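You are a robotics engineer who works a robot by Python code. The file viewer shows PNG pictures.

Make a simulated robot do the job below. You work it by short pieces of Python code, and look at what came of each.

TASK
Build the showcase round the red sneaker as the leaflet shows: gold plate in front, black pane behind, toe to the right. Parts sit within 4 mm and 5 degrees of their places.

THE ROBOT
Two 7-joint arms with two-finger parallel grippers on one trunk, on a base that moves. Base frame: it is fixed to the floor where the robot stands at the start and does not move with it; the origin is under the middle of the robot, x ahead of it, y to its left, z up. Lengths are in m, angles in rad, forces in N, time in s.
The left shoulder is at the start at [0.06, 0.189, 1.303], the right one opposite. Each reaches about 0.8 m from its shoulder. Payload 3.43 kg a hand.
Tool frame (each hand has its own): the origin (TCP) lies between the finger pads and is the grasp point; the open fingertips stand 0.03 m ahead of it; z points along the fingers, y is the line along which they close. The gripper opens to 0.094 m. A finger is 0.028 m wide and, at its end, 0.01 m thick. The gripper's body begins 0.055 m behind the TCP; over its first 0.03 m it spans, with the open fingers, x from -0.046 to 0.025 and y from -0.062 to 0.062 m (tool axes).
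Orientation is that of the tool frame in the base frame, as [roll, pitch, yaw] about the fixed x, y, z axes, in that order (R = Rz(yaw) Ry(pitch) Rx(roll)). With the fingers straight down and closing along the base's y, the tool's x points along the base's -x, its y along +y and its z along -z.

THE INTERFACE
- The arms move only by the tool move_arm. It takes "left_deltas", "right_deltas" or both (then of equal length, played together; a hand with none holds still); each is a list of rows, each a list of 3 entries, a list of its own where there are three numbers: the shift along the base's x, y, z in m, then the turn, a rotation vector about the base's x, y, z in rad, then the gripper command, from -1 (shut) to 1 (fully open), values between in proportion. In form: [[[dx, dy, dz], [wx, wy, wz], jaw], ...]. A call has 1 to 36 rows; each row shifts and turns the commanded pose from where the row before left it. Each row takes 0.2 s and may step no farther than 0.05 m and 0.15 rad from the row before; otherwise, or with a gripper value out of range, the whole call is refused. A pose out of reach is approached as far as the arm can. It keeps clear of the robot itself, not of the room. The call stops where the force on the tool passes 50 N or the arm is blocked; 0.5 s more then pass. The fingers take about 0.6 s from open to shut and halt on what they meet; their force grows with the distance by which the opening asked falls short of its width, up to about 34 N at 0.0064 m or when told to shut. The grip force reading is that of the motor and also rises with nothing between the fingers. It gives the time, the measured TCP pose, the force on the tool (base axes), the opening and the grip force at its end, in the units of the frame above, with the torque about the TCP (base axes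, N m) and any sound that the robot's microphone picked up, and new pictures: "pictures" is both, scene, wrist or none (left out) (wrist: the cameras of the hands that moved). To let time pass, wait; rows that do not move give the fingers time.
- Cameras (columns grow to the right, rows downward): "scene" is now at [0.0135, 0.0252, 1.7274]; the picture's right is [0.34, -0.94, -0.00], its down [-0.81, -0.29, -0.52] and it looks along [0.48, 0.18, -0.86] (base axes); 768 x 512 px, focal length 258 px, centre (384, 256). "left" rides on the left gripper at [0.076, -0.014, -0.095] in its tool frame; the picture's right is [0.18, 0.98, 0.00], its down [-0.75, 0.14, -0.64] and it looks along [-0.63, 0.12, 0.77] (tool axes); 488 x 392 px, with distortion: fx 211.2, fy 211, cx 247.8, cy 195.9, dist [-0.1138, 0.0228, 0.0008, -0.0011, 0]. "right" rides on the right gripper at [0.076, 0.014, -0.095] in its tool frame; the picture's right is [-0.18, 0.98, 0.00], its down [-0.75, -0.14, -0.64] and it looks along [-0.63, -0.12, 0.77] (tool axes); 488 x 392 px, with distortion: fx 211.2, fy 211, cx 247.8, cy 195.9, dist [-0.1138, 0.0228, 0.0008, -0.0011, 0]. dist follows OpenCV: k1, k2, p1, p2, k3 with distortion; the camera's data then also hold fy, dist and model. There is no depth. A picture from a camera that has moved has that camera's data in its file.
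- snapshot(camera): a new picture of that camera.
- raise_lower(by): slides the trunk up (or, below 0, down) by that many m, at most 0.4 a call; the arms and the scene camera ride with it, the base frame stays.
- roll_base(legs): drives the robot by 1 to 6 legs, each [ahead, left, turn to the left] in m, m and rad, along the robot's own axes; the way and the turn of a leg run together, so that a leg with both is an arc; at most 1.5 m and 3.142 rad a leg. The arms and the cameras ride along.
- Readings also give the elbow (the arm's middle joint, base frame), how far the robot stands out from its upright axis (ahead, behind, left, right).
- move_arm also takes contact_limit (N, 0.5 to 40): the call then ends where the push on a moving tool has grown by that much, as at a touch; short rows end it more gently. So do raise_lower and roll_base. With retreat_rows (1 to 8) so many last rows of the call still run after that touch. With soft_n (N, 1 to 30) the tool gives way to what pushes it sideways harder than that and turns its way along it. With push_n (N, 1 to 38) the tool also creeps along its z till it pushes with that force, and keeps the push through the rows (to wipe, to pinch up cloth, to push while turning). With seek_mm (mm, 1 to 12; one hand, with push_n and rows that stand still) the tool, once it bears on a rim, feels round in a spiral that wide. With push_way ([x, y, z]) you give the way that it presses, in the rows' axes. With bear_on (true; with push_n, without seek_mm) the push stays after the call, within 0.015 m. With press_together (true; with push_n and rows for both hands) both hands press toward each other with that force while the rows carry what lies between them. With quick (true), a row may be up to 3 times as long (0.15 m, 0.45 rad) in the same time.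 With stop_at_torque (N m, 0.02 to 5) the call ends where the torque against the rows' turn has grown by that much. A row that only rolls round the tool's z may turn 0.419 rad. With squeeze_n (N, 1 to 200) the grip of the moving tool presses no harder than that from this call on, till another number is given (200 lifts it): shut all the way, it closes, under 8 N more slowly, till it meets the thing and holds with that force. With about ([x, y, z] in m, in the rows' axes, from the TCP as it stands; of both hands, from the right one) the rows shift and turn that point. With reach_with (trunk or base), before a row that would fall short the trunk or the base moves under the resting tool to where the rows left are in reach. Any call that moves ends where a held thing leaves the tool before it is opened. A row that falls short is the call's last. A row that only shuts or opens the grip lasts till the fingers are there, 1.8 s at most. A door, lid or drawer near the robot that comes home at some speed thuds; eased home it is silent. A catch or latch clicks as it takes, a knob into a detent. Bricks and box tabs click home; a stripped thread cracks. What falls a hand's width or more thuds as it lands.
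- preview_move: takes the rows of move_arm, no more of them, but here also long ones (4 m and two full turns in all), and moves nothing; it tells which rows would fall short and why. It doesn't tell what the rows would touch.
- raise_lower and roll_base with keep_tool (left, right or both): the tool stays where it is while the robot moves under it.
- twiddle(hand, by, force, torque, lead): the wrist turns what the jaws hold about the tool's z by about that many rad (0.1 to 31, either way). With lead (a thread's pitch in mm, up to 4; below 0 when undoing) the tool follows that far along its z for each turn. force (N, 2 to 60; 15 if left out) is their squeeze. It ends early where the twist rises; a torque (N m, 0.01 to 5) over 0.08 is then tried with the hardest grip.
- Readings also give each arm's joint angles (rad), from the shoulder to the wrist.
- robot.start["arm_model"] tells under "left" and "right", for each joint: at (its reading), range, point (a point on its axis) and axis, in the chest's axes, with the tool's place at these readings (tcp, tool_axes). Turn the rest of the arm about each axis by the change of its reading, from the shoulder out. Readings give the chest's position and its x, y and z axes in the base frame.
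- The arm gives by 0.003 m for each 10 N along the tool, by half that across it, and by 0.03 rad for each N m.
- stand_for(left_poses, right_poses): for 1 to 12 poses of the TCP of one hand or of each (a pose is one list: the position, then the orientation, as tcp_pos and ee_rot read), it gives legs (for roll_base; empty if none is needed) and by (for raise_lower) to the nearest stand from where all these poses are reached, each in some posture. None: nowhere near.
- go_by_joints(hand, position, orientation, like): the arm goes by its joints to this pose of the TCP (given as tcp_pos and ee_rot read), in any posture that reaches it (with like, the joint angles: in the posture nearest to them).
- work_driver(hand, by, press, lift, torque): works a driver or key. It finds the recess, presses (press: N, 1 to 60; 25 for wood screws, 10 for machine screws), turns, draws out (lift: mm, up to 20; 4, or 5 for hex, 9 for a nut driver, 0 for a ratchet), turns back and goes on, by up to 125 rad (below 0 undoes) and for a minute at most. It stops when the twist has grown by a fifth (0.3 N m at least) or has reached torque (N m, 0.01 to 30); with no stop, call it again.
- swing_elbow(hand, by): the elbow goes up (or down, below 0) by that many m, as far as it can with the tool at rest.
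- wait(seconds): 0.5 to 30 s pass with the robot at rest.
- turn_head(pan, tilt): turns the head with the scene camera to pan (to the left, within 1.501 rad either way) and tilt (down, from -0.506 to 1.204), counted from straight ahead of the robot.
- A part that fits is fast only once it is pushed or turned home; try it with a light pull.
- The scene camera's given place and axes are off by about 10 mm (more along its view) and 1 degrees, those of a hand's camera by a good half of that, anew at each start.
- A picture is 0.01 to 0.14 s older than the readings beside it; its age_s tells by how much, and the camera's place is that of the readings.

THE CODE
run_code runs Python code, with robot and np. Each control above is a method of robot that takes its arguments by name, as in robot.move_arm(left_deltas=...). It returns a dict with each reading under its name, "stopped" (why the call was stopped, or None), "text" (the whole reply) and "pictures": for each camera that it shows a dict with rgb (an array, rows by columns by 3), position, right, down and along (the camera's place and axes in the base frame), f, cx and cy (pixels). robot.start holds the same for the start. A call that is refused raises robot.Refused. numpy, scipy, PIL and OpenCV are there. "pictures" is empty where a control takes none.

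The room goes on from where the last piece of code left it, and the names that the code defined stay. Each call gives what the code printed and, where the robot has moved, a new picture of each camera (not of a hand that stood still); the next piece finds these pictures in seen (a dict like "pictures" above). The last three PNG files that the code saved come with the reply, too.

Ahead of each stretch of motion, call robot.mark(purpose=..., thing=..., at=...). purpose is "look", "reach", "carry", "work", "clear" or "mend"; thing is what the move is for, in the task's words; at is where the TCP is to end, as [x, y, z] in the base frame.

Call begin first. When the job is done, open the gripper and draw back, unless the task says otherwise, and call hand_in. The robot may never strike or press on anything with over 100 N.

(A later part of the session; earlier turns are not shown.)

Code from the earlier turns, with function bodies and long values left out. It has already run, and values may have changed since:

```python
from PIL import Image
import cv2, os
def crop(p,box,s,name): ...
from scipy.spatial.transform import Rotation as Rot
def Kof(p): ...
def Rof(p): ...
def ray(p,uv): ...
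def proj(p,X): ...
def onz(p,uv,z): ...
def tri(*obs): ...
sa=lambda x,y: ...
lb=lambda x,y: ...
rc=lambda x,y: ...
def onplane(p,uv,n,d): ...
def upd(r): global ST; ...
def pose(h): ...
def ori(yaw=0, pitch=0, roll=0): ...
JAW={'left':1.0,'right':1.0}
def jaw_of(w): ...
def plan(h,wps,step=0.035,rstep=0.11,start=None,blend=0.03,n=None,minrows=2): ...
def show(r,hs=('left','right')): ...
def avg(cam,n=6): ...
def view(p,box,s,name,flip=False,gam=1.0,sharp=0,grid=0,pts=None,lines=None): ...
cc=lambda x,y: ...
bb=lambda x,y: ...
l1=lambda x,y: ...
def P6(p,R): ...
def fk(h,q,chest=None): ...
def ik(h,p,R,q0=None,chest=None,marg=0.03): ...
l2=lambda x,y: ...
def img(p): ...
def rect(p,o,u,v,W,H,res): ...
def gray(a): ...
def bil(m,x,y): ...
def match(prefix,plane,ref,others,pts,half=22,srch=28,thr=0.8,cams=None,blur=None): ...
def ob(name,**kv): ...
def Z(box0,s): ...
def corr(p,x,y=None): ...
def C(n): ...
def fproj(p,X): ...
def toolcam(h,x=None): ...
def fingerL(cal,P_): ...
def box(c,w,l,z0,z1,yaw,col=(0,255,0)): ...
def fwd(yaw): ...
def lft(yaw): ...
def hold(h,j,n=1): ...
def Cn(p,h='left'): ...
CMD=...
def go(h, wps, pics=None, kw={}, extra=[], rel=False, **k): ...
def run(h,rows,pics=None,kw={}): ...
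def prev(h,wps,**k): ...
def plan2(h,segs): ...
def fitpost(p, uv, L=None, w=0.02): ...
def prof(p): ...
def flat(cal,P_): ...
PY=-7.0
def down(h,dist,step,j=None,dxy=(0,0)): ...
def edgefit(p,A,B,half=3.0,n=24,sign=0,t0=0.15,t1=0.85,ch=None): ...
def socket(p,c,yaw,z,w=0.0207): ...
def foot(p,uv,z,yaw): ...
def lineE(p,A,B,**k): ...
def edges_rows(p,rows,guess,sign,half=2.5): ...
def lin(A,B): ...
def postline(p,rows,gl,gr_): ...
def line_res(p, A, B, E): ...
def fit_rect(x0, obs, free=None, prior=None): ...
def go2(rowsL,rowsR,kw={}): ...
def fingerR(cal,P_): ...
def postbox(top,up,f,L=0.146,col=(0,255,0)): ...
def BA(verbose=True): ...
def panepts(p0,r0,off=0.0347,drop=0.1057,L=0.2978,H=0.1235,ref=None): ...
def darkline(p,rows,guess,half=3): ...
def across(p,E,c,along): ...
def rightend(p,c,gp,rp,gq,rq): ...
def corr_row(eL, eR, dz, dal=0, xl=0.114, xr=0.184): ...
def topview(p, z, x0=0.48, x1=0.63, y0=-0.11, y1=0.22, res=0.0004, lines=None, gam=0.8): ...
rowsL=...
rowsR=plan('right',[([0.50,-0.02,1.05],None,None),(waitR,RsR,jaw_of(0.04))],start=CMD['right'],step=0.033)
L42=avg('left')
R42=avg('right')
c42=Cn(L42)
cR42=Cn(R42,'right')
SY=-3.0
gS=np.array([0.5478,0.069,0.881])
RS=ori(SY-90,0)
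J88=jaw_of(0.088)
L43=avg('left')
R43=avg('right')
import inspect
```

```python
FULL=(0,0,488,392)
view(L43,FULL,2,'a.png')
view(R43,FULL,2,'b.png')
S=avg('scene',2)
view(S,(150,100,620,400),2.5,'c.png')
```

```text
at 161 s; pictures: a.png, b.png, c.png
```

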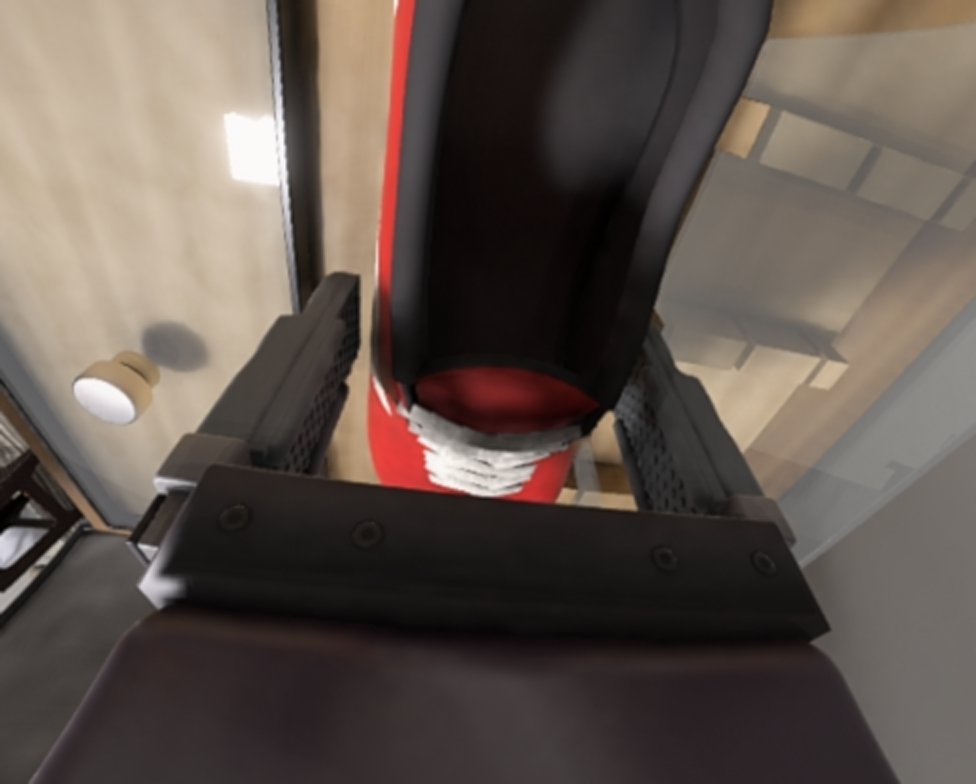

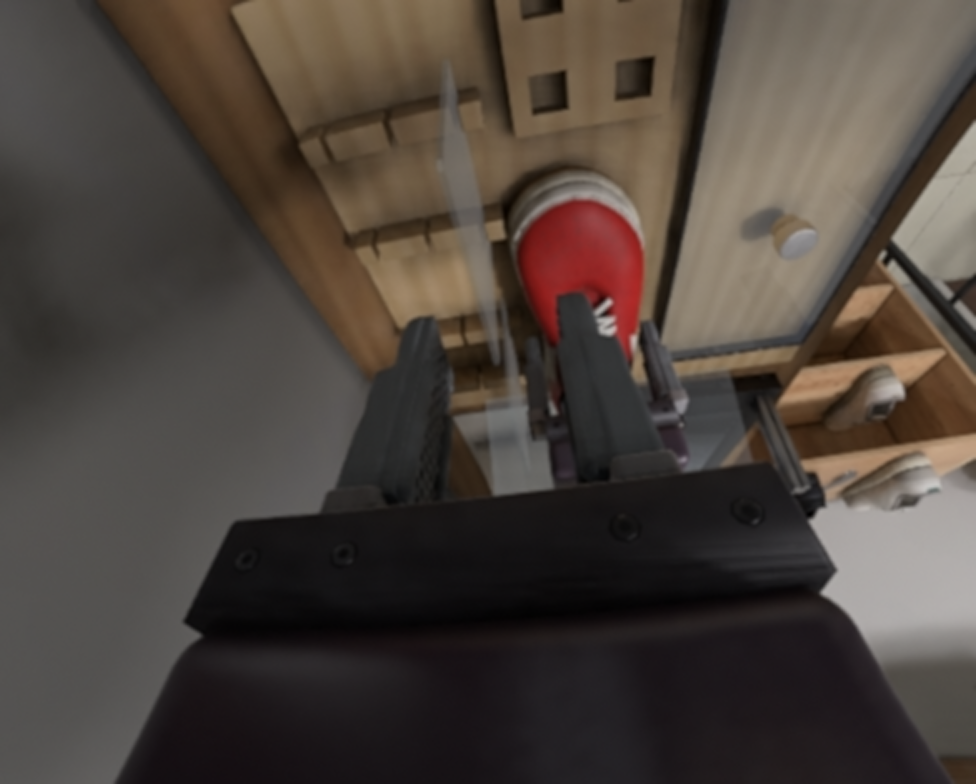

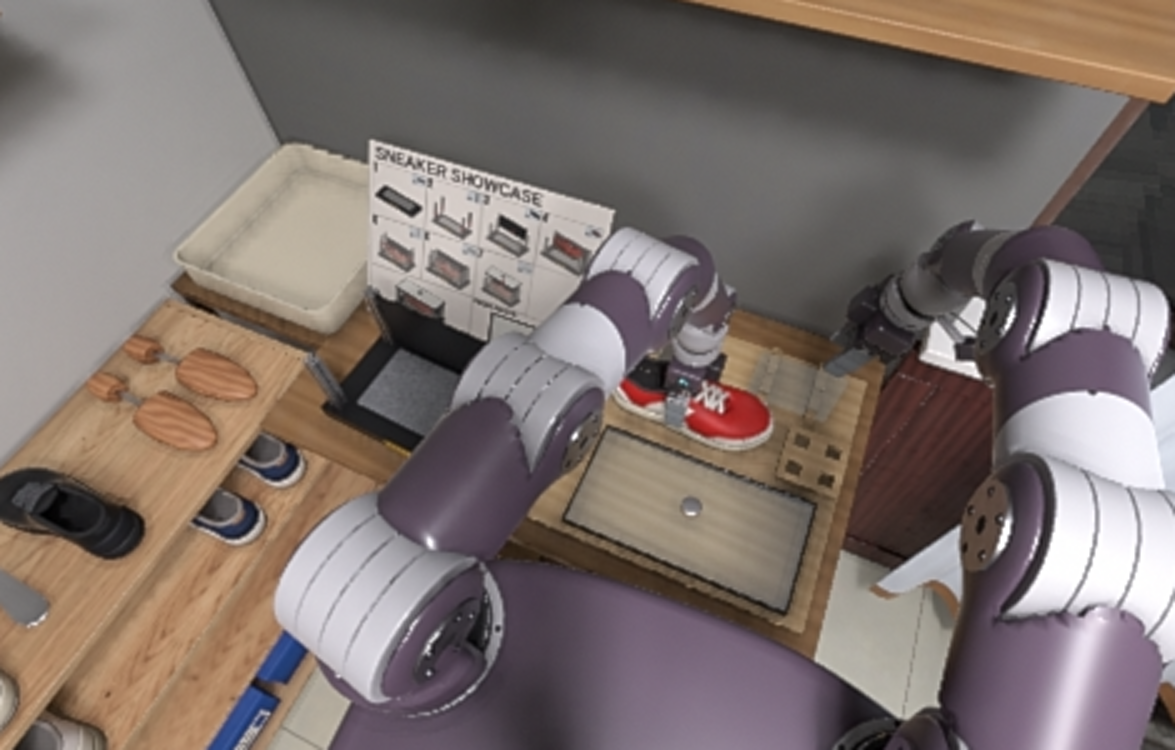

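```python
robot.mark(purpose='reach',thing='red sneaker',at=[0.548,0.068,0.880])
r=run('left',hold('left',-1,2))
L44=avg('left',6);R44=avg('right',6);S44=avg('scene',4)
view(L44,FULL,2,'a.png')
a=np.hstack([cv2.resize(p['rgb'][60:260,230:370],None,fx=4,fy=4,interpolation=cv2.INTER_CUBIC) for p in (R43,R44)])
Image.fromarray(a).save('b.png')
```

```text
t 162.2 stopped None
left pos [0.548  0.0678 0.8804] rot [-179.79    0.06   87.03] F [0.5, -0.6, 0.1] T [0.02, -0.09, 0.01] w 0.0802 g 33.9 
   q [-0.241, 1.508, -0.009, 1.047, 0.003, 0.595, -1.382] elb [0.3721, 0.1137, 1.2953]
left_mean force [0.18, -0.39, 0.4]
right_mean force [-0.08, -0.15, 0.07]
at 162 s; pictures: scene, left, a.png, b.png
```

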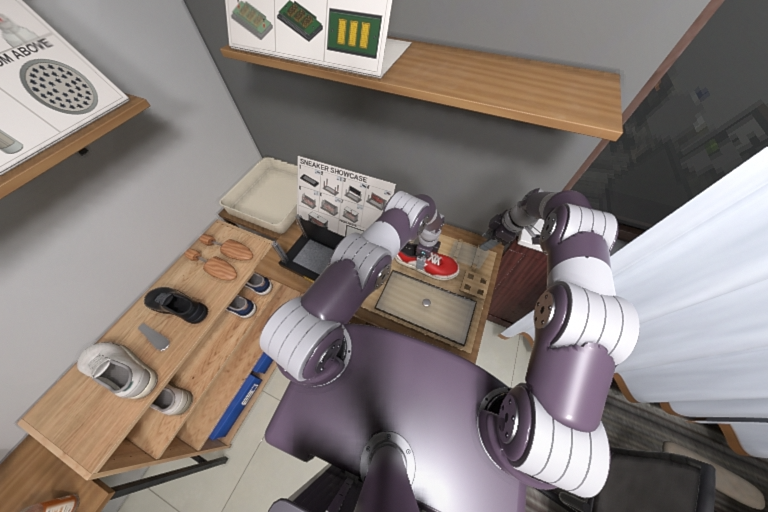

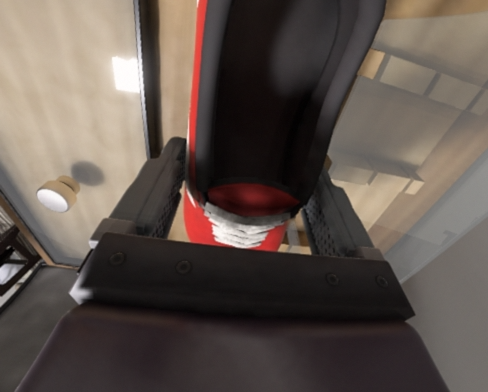

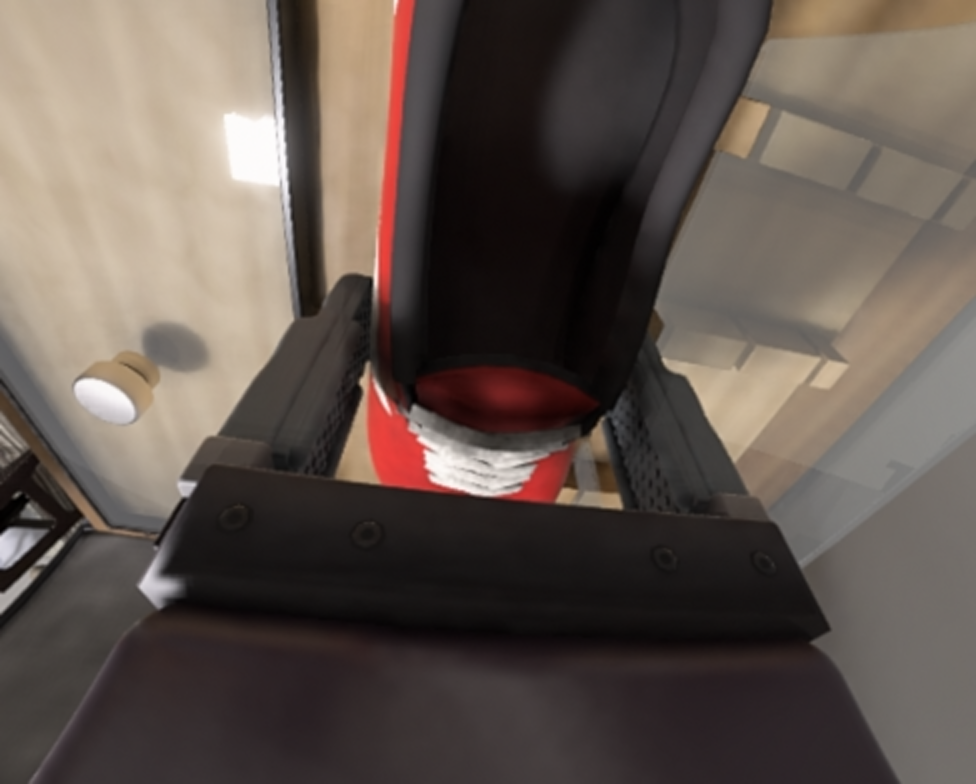

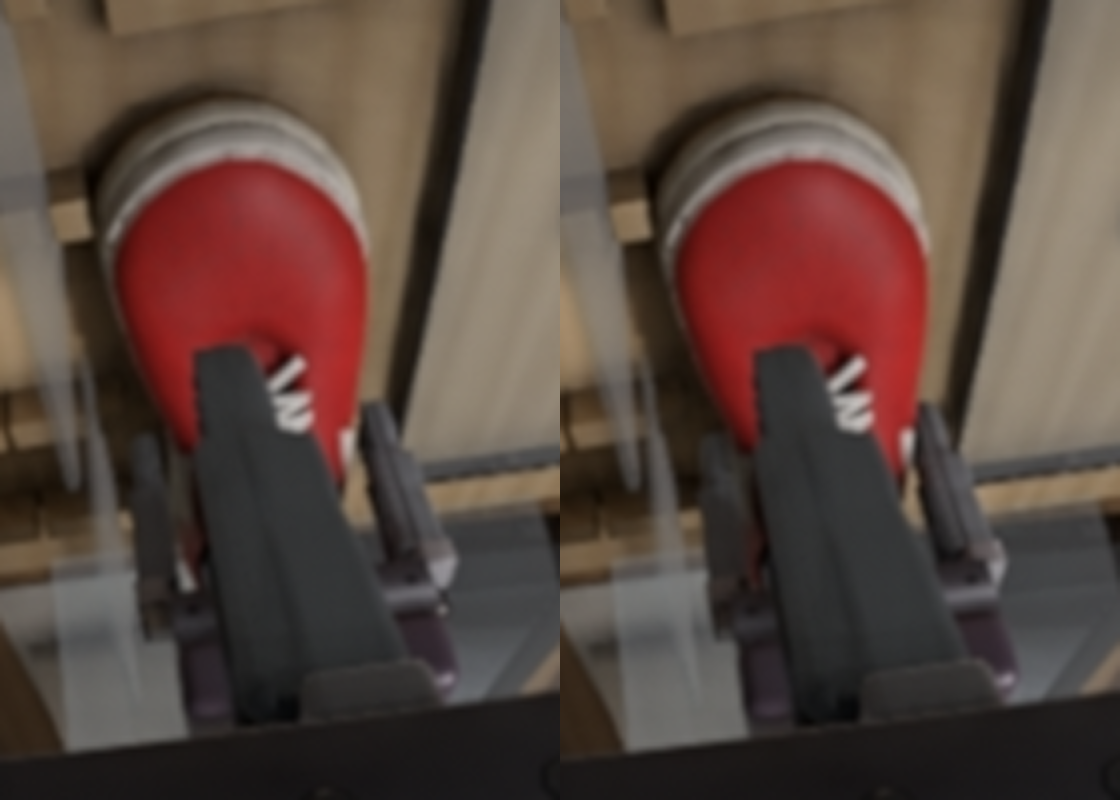

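```python
SN_grip=pose('left')
robot.mark(purpose='carry',thing='red sneaker',at=[0.418,0.446,0.899])
rows=[[[0,0,dz],[0,0,0],-1.] for dz in (0.003,0.005,0.008)]+[[[-0.002,0,dz],[0,0,0],-1.] for dz in (0.012,0.016,0.016,0.01)]
r=run('left',rows)
L45=avg('left',6);R45=avg('right',6);S45=avg('scene',4)
a=np.hstack([cv2.resize(p['rgb'][0:280,150:400],None,fx=2.5,fy=2.5,interpolation=cv2.INTER_CUBIC) for p in (L44,L45)])
Image.fromarray(a).save('a.png')
view(R45,FULL,2,'b.png')
```

```text
t 164.0 stopped None
left pos [0.5398 0.0686 0.9508] rot [-179.68    0.06   87.15] F [0.1, -0.4, -3.2] T [-0.02, 0.02, -0.01] w 0.0802 g 33.8 
   q [-0.246, 1.257, 0.031, 1.271, 0.002, 0.585, -1.377] elb [0.3628, 0.114, 1.3666]
at 164 s; pictures: scene, left, a.png, b.png
```

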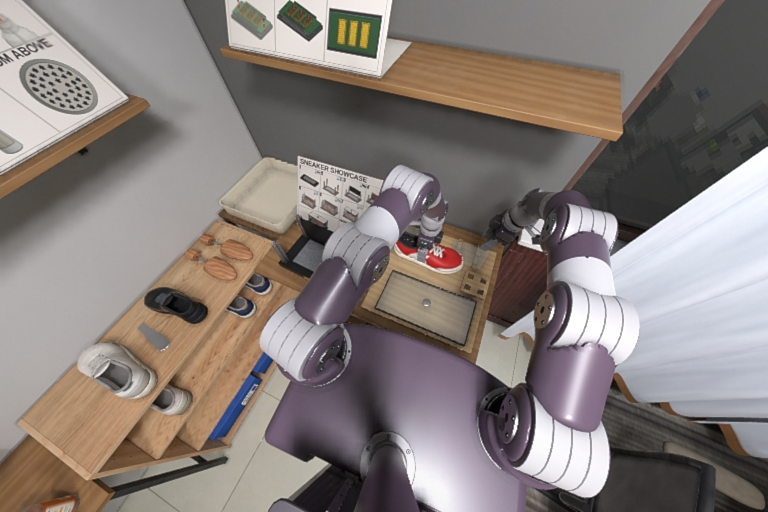

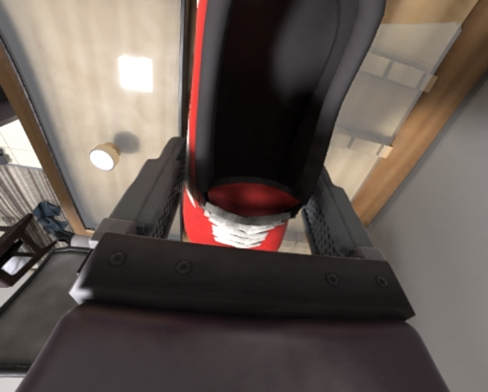

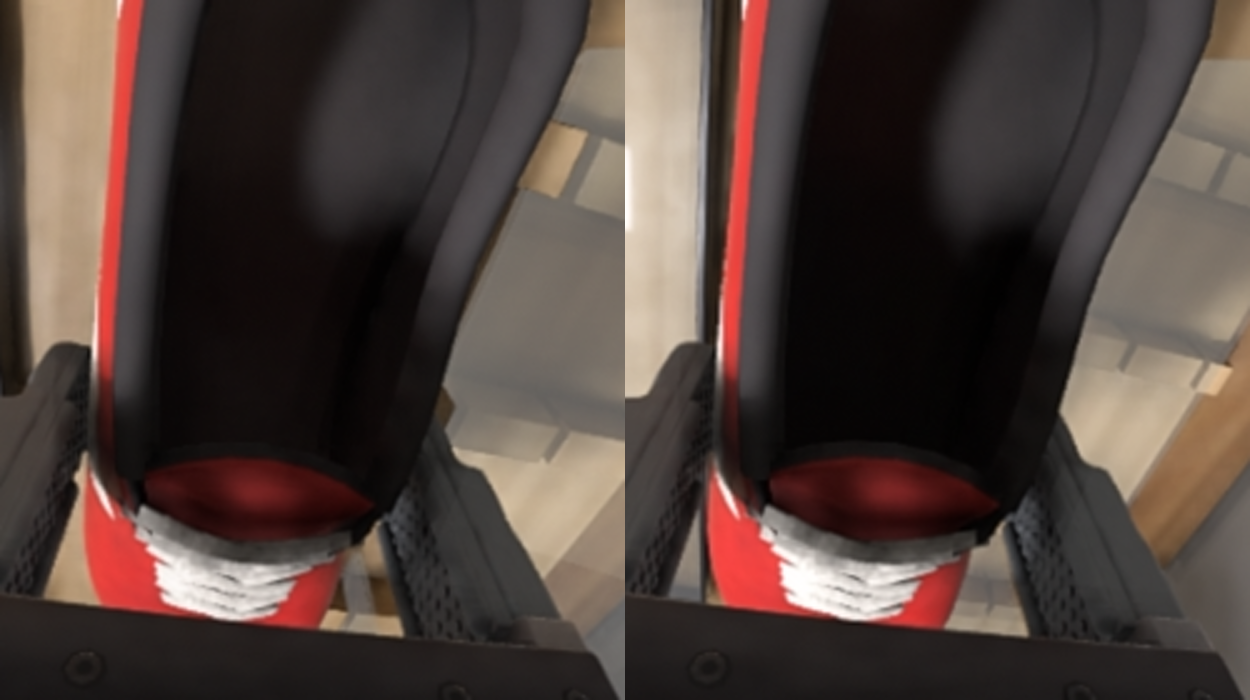

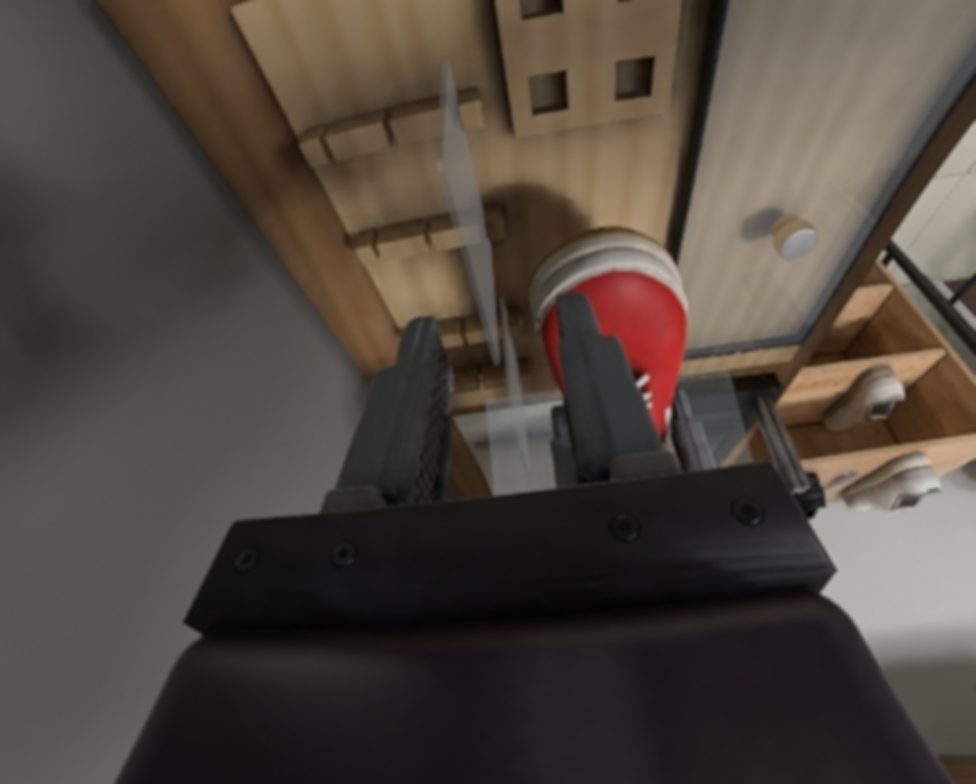

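```python
pc=np.array([0.4166,0.4338]);snC=np.array([0.550,0.0555]);SY=-3.0
dR=Rot.from_euler('z',PY-SY,degrees=True)
off=dR.apply(np.r_[SN_grip[0][:2]-snC,0])
SN_t=np.r_[pc+off[:2],0.899];RS2=dR*SN_grip[1]
print(SN_t,RS2.as_euler('xyz',degrees=True))
RS2c=ori(-97,0)
wps=[([0.520,0.082,1.025],None,-1),([0.487,0.17,1.06],ori(-94.5,0),-1),([0.425,0.39,1.06],RS2c,-1),([SN_t[0],SN_t[1],1.038],RS2c,-1)]
prev('left',wps,step=0.028)
r=go('left',wps,step=0.028,extra=hold('left',-1,1))
L46=avg('left',6);S46=avg('scene',4)
ln=[]
for t in [(0.5058,0.5786),(0.4678,0.2694),(0.3643,0.595),(0.3266,0.2892)]:
    ln+=box(t,0.02,0.02,0.8248,0.9505,PY)
view(Cn(L46),FULL,2.4,'a.png',lines=ln)
view(S46,(230,150,450,320),5,'b.png')
```

```text
[0.4155 0.4462 0.899 ] [-179.7942    0.0573   83.0323]
every row is in reach
t 168.9 stopped None
left pos [0.4167 0.4456 1.0368] rot [179.97   0.    83.25] F [-0.2, 0.6, -3.1] T [0.02, 0.06, 0.03] w 0.0802 g 34.0 
   q [0.625, 0.859, 0.15, 1.623, 0.007, 0.503, -2.321] elb [0.2804, 0.3473, 1.4638]
at 169 s; pictures: scene, left, a.png, b.png
```

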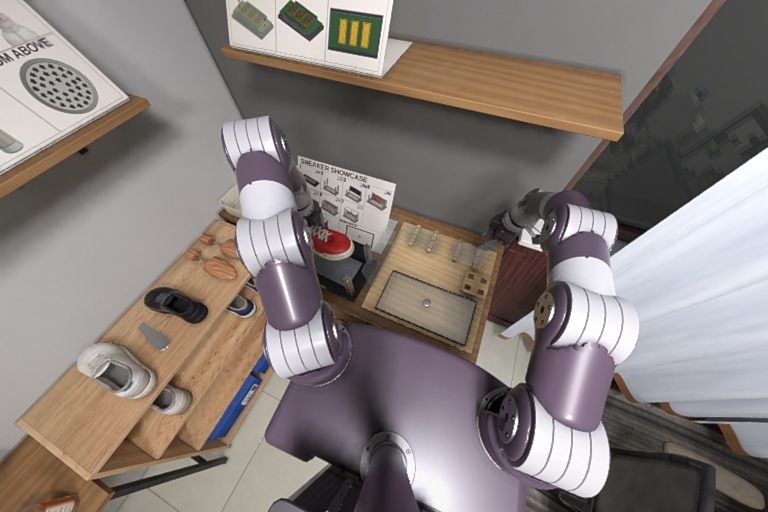

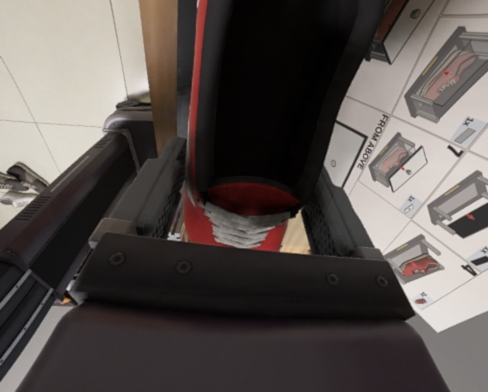

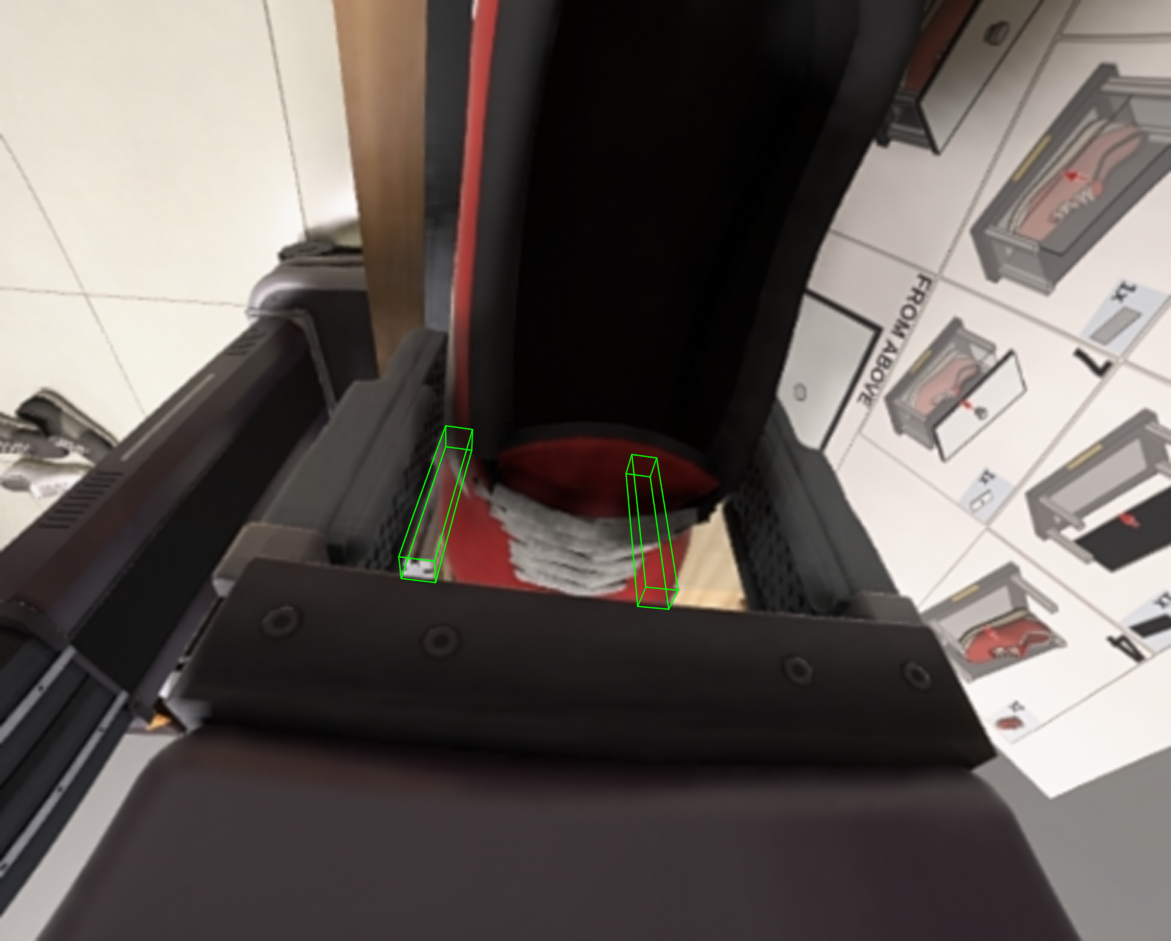

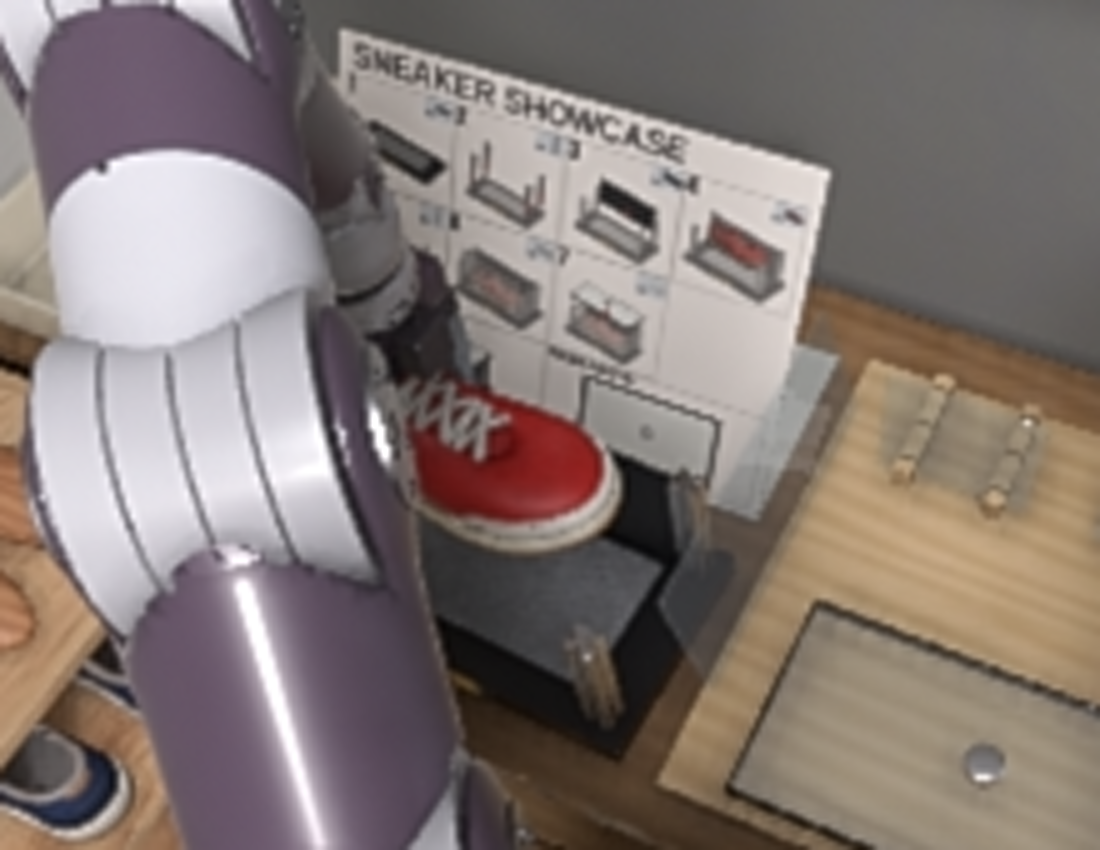

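```python
r=go('left',[([SN_t[0],SN_t[1],0.909],RS2,-1)],rel=True,step=0.018,extra=hold('left',-1,1))
L47=avg('left',6);S47=avg('scene',4)
mat=np.array([(0.3408,0.311,0.826),(0.372,0.570,0.826),(0.492,0.556,0.826),(0.46,0.295,0.826),(0.3408,0.311,0.826)])
view(Cn(L47),FULL,2.4,'a.png',lines=ln+[mat],gam=0.7)
view(S47,(270,200,400,310),8,'b.png')
```

```text
t 171.1 stopped None
left pos [0.4151 0.4465 0.9105] rot [-179.91    0.11   83.25] F [0.0, -0.2, -2.7] T [0.02, -0.02, -0.02] w 0.0802 g 33.3 
   q [0.63, 1.189, 0.209, 1.393, 0.009, 0.349, -2.33] elb [0.3105, 0.3698, 1.3572]
at 171 s; pictures: scene, left, a.png, b.png
```

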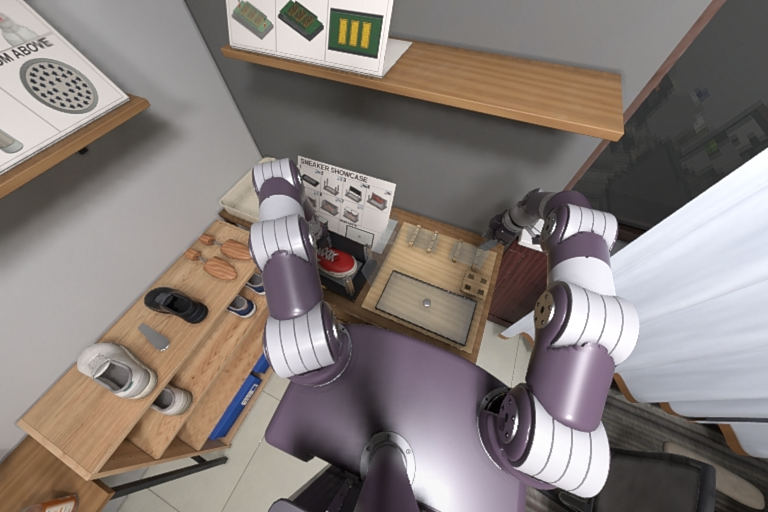

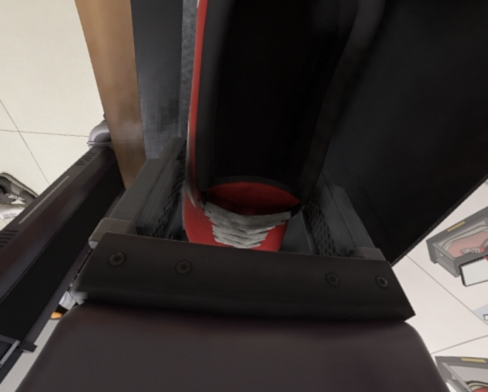

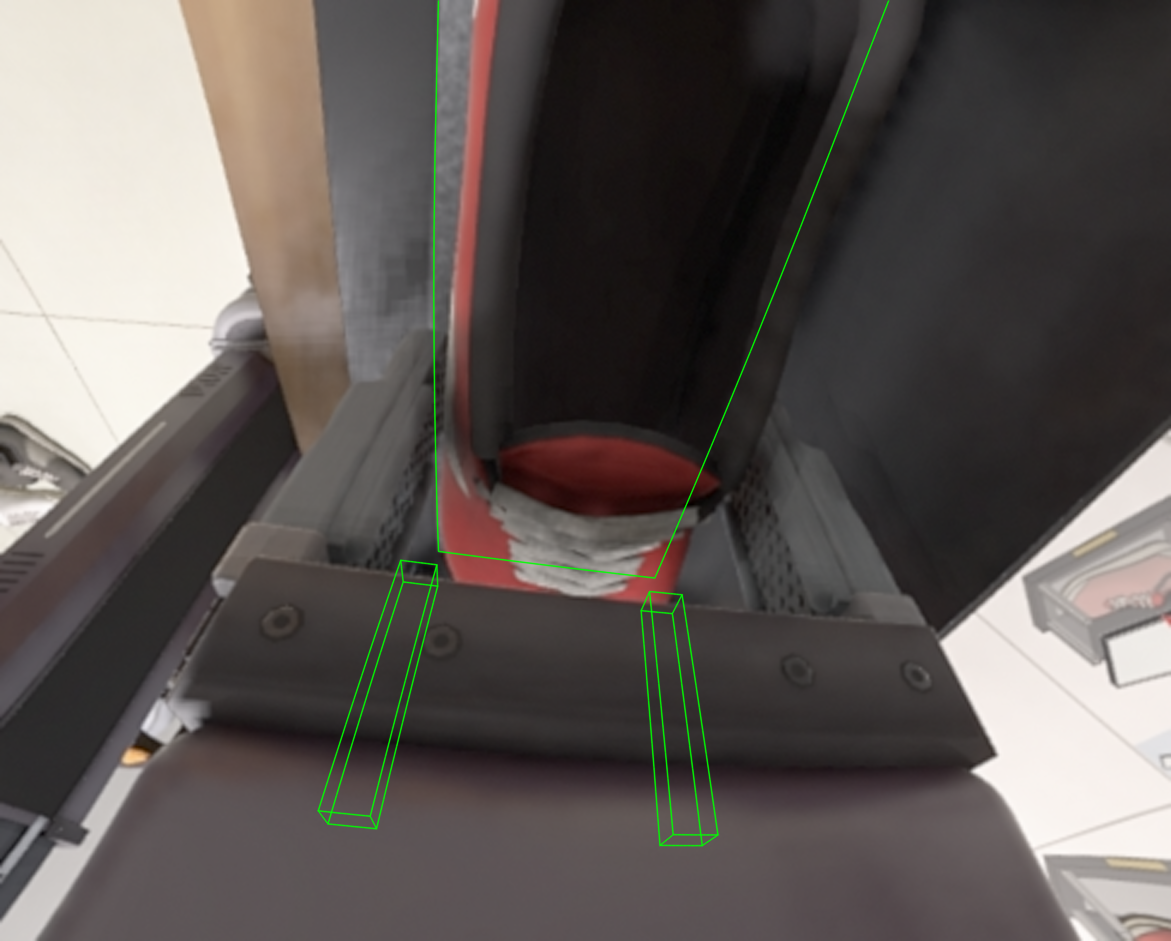

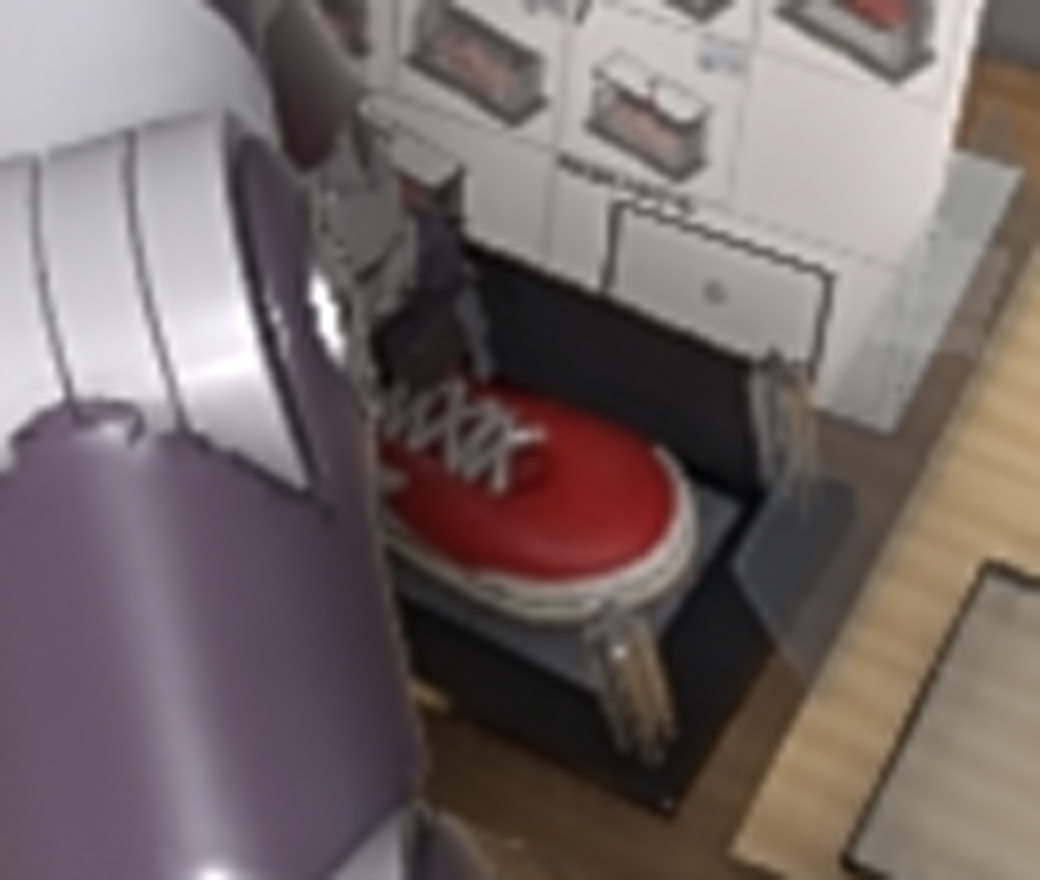

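```python
r=run('left',down('left',0.016,0.002),kw=dict(contact_limit=3.0))
print(r['text'][-400:])
```

```text
t 173.2 stopped stopped in row 8 (left hand): the force on the tool changed by as much as was asked; the commanded pose now lies on the row's line, as far along as the tool got
left pos [0.4138 0.4466 0.8995] rot [-179.97    0.06   83.25] F [0.8, 0.1, -0.9] T [0.02, 0.04, -0.01] w 0.0802 g 33.6 
   q [0.632, 1.22, 0.209, 1.365, 0.009, 0.346, -2.33] elb [0.3095, 0.3723, 1.3493]
0.113]
robot x, y, heading: [0.0023, 0.0027, 0.003]
stands out: [0.642, 0.23, 0.552, 0.256]
chest position: [0.0034, 0.0012, 1.3045]
chest axes: [[1.0, 0.0, -0.0026], [0.0, 1.0, -0.001], [0.0026, 0.001, 1.0]]
head pan, tilt: [0.347, 1.028]
stopped in row 8 (left hand): the force on the tool changed by as much as was asked; the commanded pose now lies on the row's line, as far along as the tool got
at 173 s; pictures: scene, left
```

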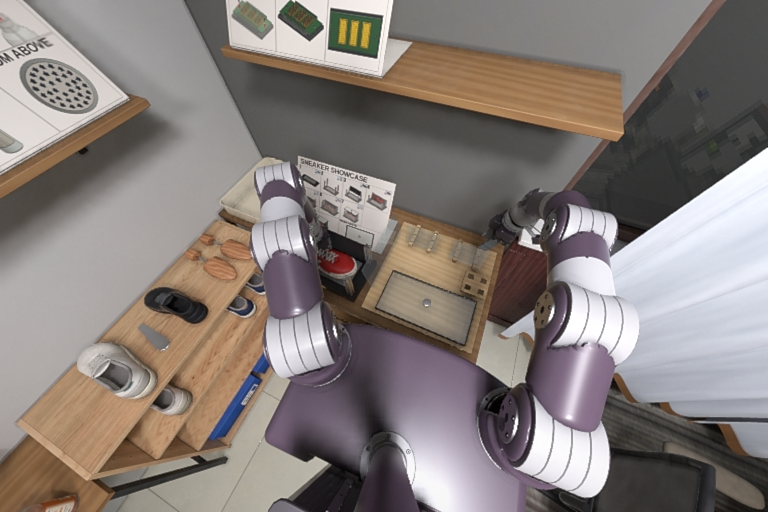

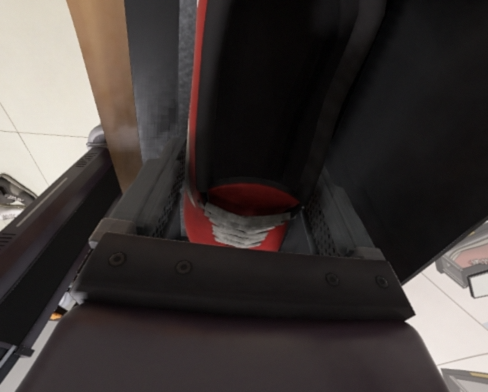

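```python
L48=avg('left',8)
def plinth_coords(X):
    d=np.array(X)[...,:2]-pc
    return np.stack([d@fwd(PY)[:2],d@lft(PY)[:2]],-1)
print(plinth_coords(mat[:4])*1000)
for nm,p in (('L47',L47),('L48',L48)):
    q=Cn(p);g=q['f32'].mean(2)
    out=[]
    for v in range(5,130,12):
        row=g[v-3:v+4].mean(0)
        u0=172 ;u1=190
        d=np.gradient(cv2.GaussianBlur(row[None],(0,0),0.8)[0]);k=u0+np.argmax(d[u0:u1]);sub=k+0.5*(d[k-1]-d[k+1])/(d[k-1]-2*d[k]+d[k+1])
        X=onz(q,(sub,v),0.826)
        u0=125;u1=150
        k=u0+np.argmin(d[u0:u1]);sub2=k+0.5*(d[k-1]-d[k+1])/(d[k-1]-2*d[k]+d[k+1])
        X2=onz(q,(sub2,v),0.8248)
        out.append(np.r_[v,sub,plinth_coords(X)*1000,sub2,plinth_coords(X2)*1000])
    print(nm);print(np.round(out,1))
view(Cn(L48),(100,0,260,200),5,'a.png',lines=[mat],gam=0.7)
```

```text
[[ -60.2694 -131.1224]
 [ -60.8662  129.7494]
 [  59.9455  130.4781]
 [  59.992  -132.4763]]
L47
[[  5.  182.3 -60.6  94.5 130.3 -95.6  89.6]
 [ 17.  182.2 -60.5  87.7 131.3 -95.7  82.9]
 [ 29.  181.5 -60.8  80.5 132.4 -95.6  75.8]
 [ 41.  181.6 -60.5  73.1 133.3 -95.7  68.3]
 [ 53.  181.2 -60.6  65.3 134.3 -95.7  60.4]
 [ 65.  180.8 -60.7  57.1 135.1 -95.8  52.1]
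 [ 77.  180.6 -60.6  48.5 136.  -96.   43.3]
 [ 89.  179.7 -61.2  39.4 136.9 -96.2  34.1]
 [101.  189.7 -53.1  31.1 143.  -92.   25. ]
 [113.  188.1 -54.   20.9 146.1 -90.3  14.9]
 [125.  187.  -54.8  10.  145.4 -92.    3.7]]
L48
[[  5.  179.  -60.6  95.6 122.4 -96.5  90.7]
 [ 17.  178.7 -60.6  89.2 125.1 -95.6  84.5]
 [ 29.  178.4 -60.6  82.5 126.4 -95.5  77.8]
 [ 41.  178.3 -60.5  75.5 127.6 -95.5  70.8]
 [ 53.  178.1 -60.6  68.2 128.5 -95.7  63.3]
 [ 65.  177.9 -60.6  60.5 129.7 -95.7  55.5]
 [ 77.  177.8 -60.6  52.4 130.9 -95.7  47.3]
 [ 89.  177.7 -60.6  43.9 136.5 -92.4  39.1]
 [101.  189.4 -51.6  36.3 147.1 -84.8  31. ]
 [113.  188.  -52.4  26.7 139.  -92.3  20.2]
 [125.  187.  -53.   16.5 141.7 -91.2  10.1]]
at 173 s; pictures: a.png
```

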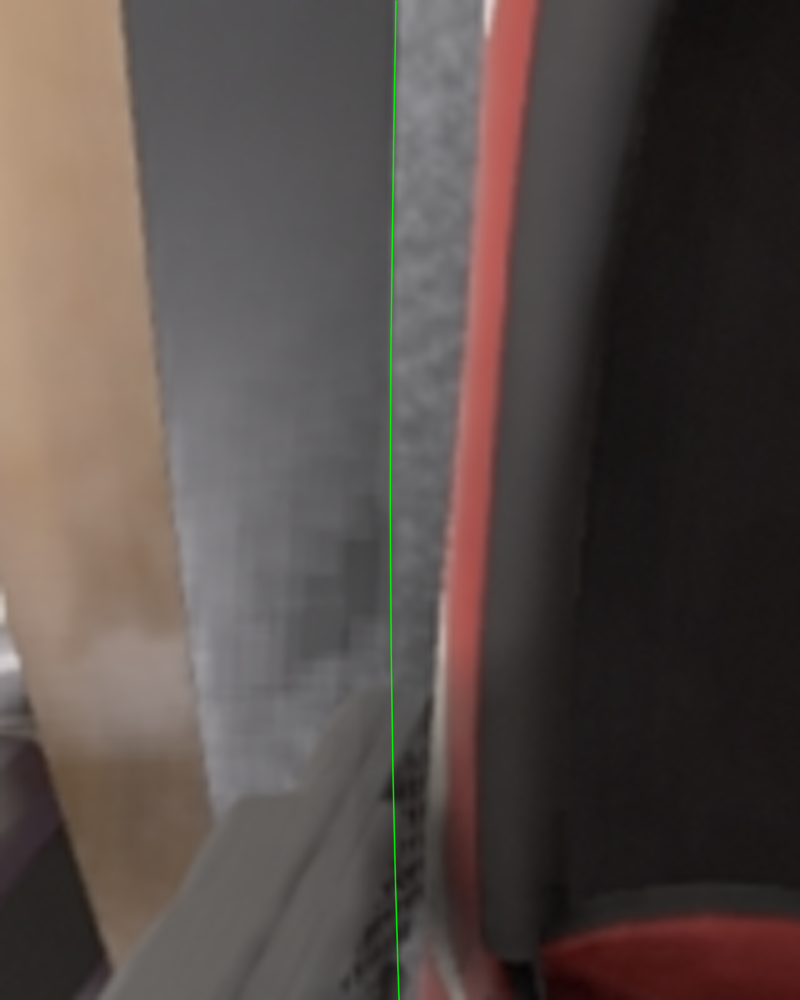

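```python
r=run('left',[[[0.0016,-0.0003,0.0002],[0,0,-0.002],-1.]]+hold('left',-1,1))
print(plinth_coords(pose('left')[0]-np.r_[off[:2],0])*1000)
```

```text
t 173.6 stopped None
left pos [0.4156 0.4457 0.8986] rot [-179.97    0.06   83.25] F [-0.9, 0.0, -2.2] T [0.0, 0.05, -0.08] w 0.0802 g 33.6 
   q [0.627, 1.222, 0.208, 1.361, 0.005, 0.351, -2.323] elb [0.3092, 0.3727, 1.3487]
[ 0.1982 -0.489 ]
at 174 s; pictures: scene
```

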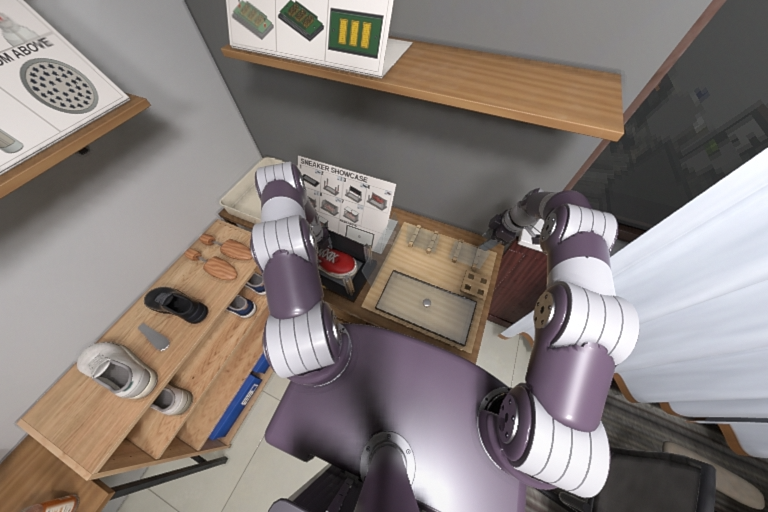

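```python
print(L42['position'],L43['position'])
robot.mark(purpose='clear',thing='red sneaker',at=[0.4156,0.4457,1.03])
rows=hold('left',J88,2)+[[[0,0,dz],[0,0,0],J88] for dz in (0.006,0.012,0.018,0.024,0.028,0.028,0.016)]
r=run('left',rows)
L49=avg('left',8);S49=avg('scene',4)
view(Cn(L49),FULL,2.4,'a.png',lines=ln+[mat],gam=0.7)
view(Cn(L42),FULL,2.4,'b.png',gam=0.7)
```

```text
[0.5339 0.1648 1.1112] [0.5378 0.1441 0.9753]
t 176.1 stopped None
left pos [0.4159 0.4461 1.0302] rot [179.91   0.06  83.14] F [-0.1, -0.3, -0.8] T [0.03, -0.02, 0.01] w 0.0881 g 0.1 
   q [0.627, 0.86, 0.187, 1.59, 0.003, 0.503, -2.321] elb [0.2844, 0.3529, 1.4579]
at 176 s; pictures: scene, left, a.png, b.png
```

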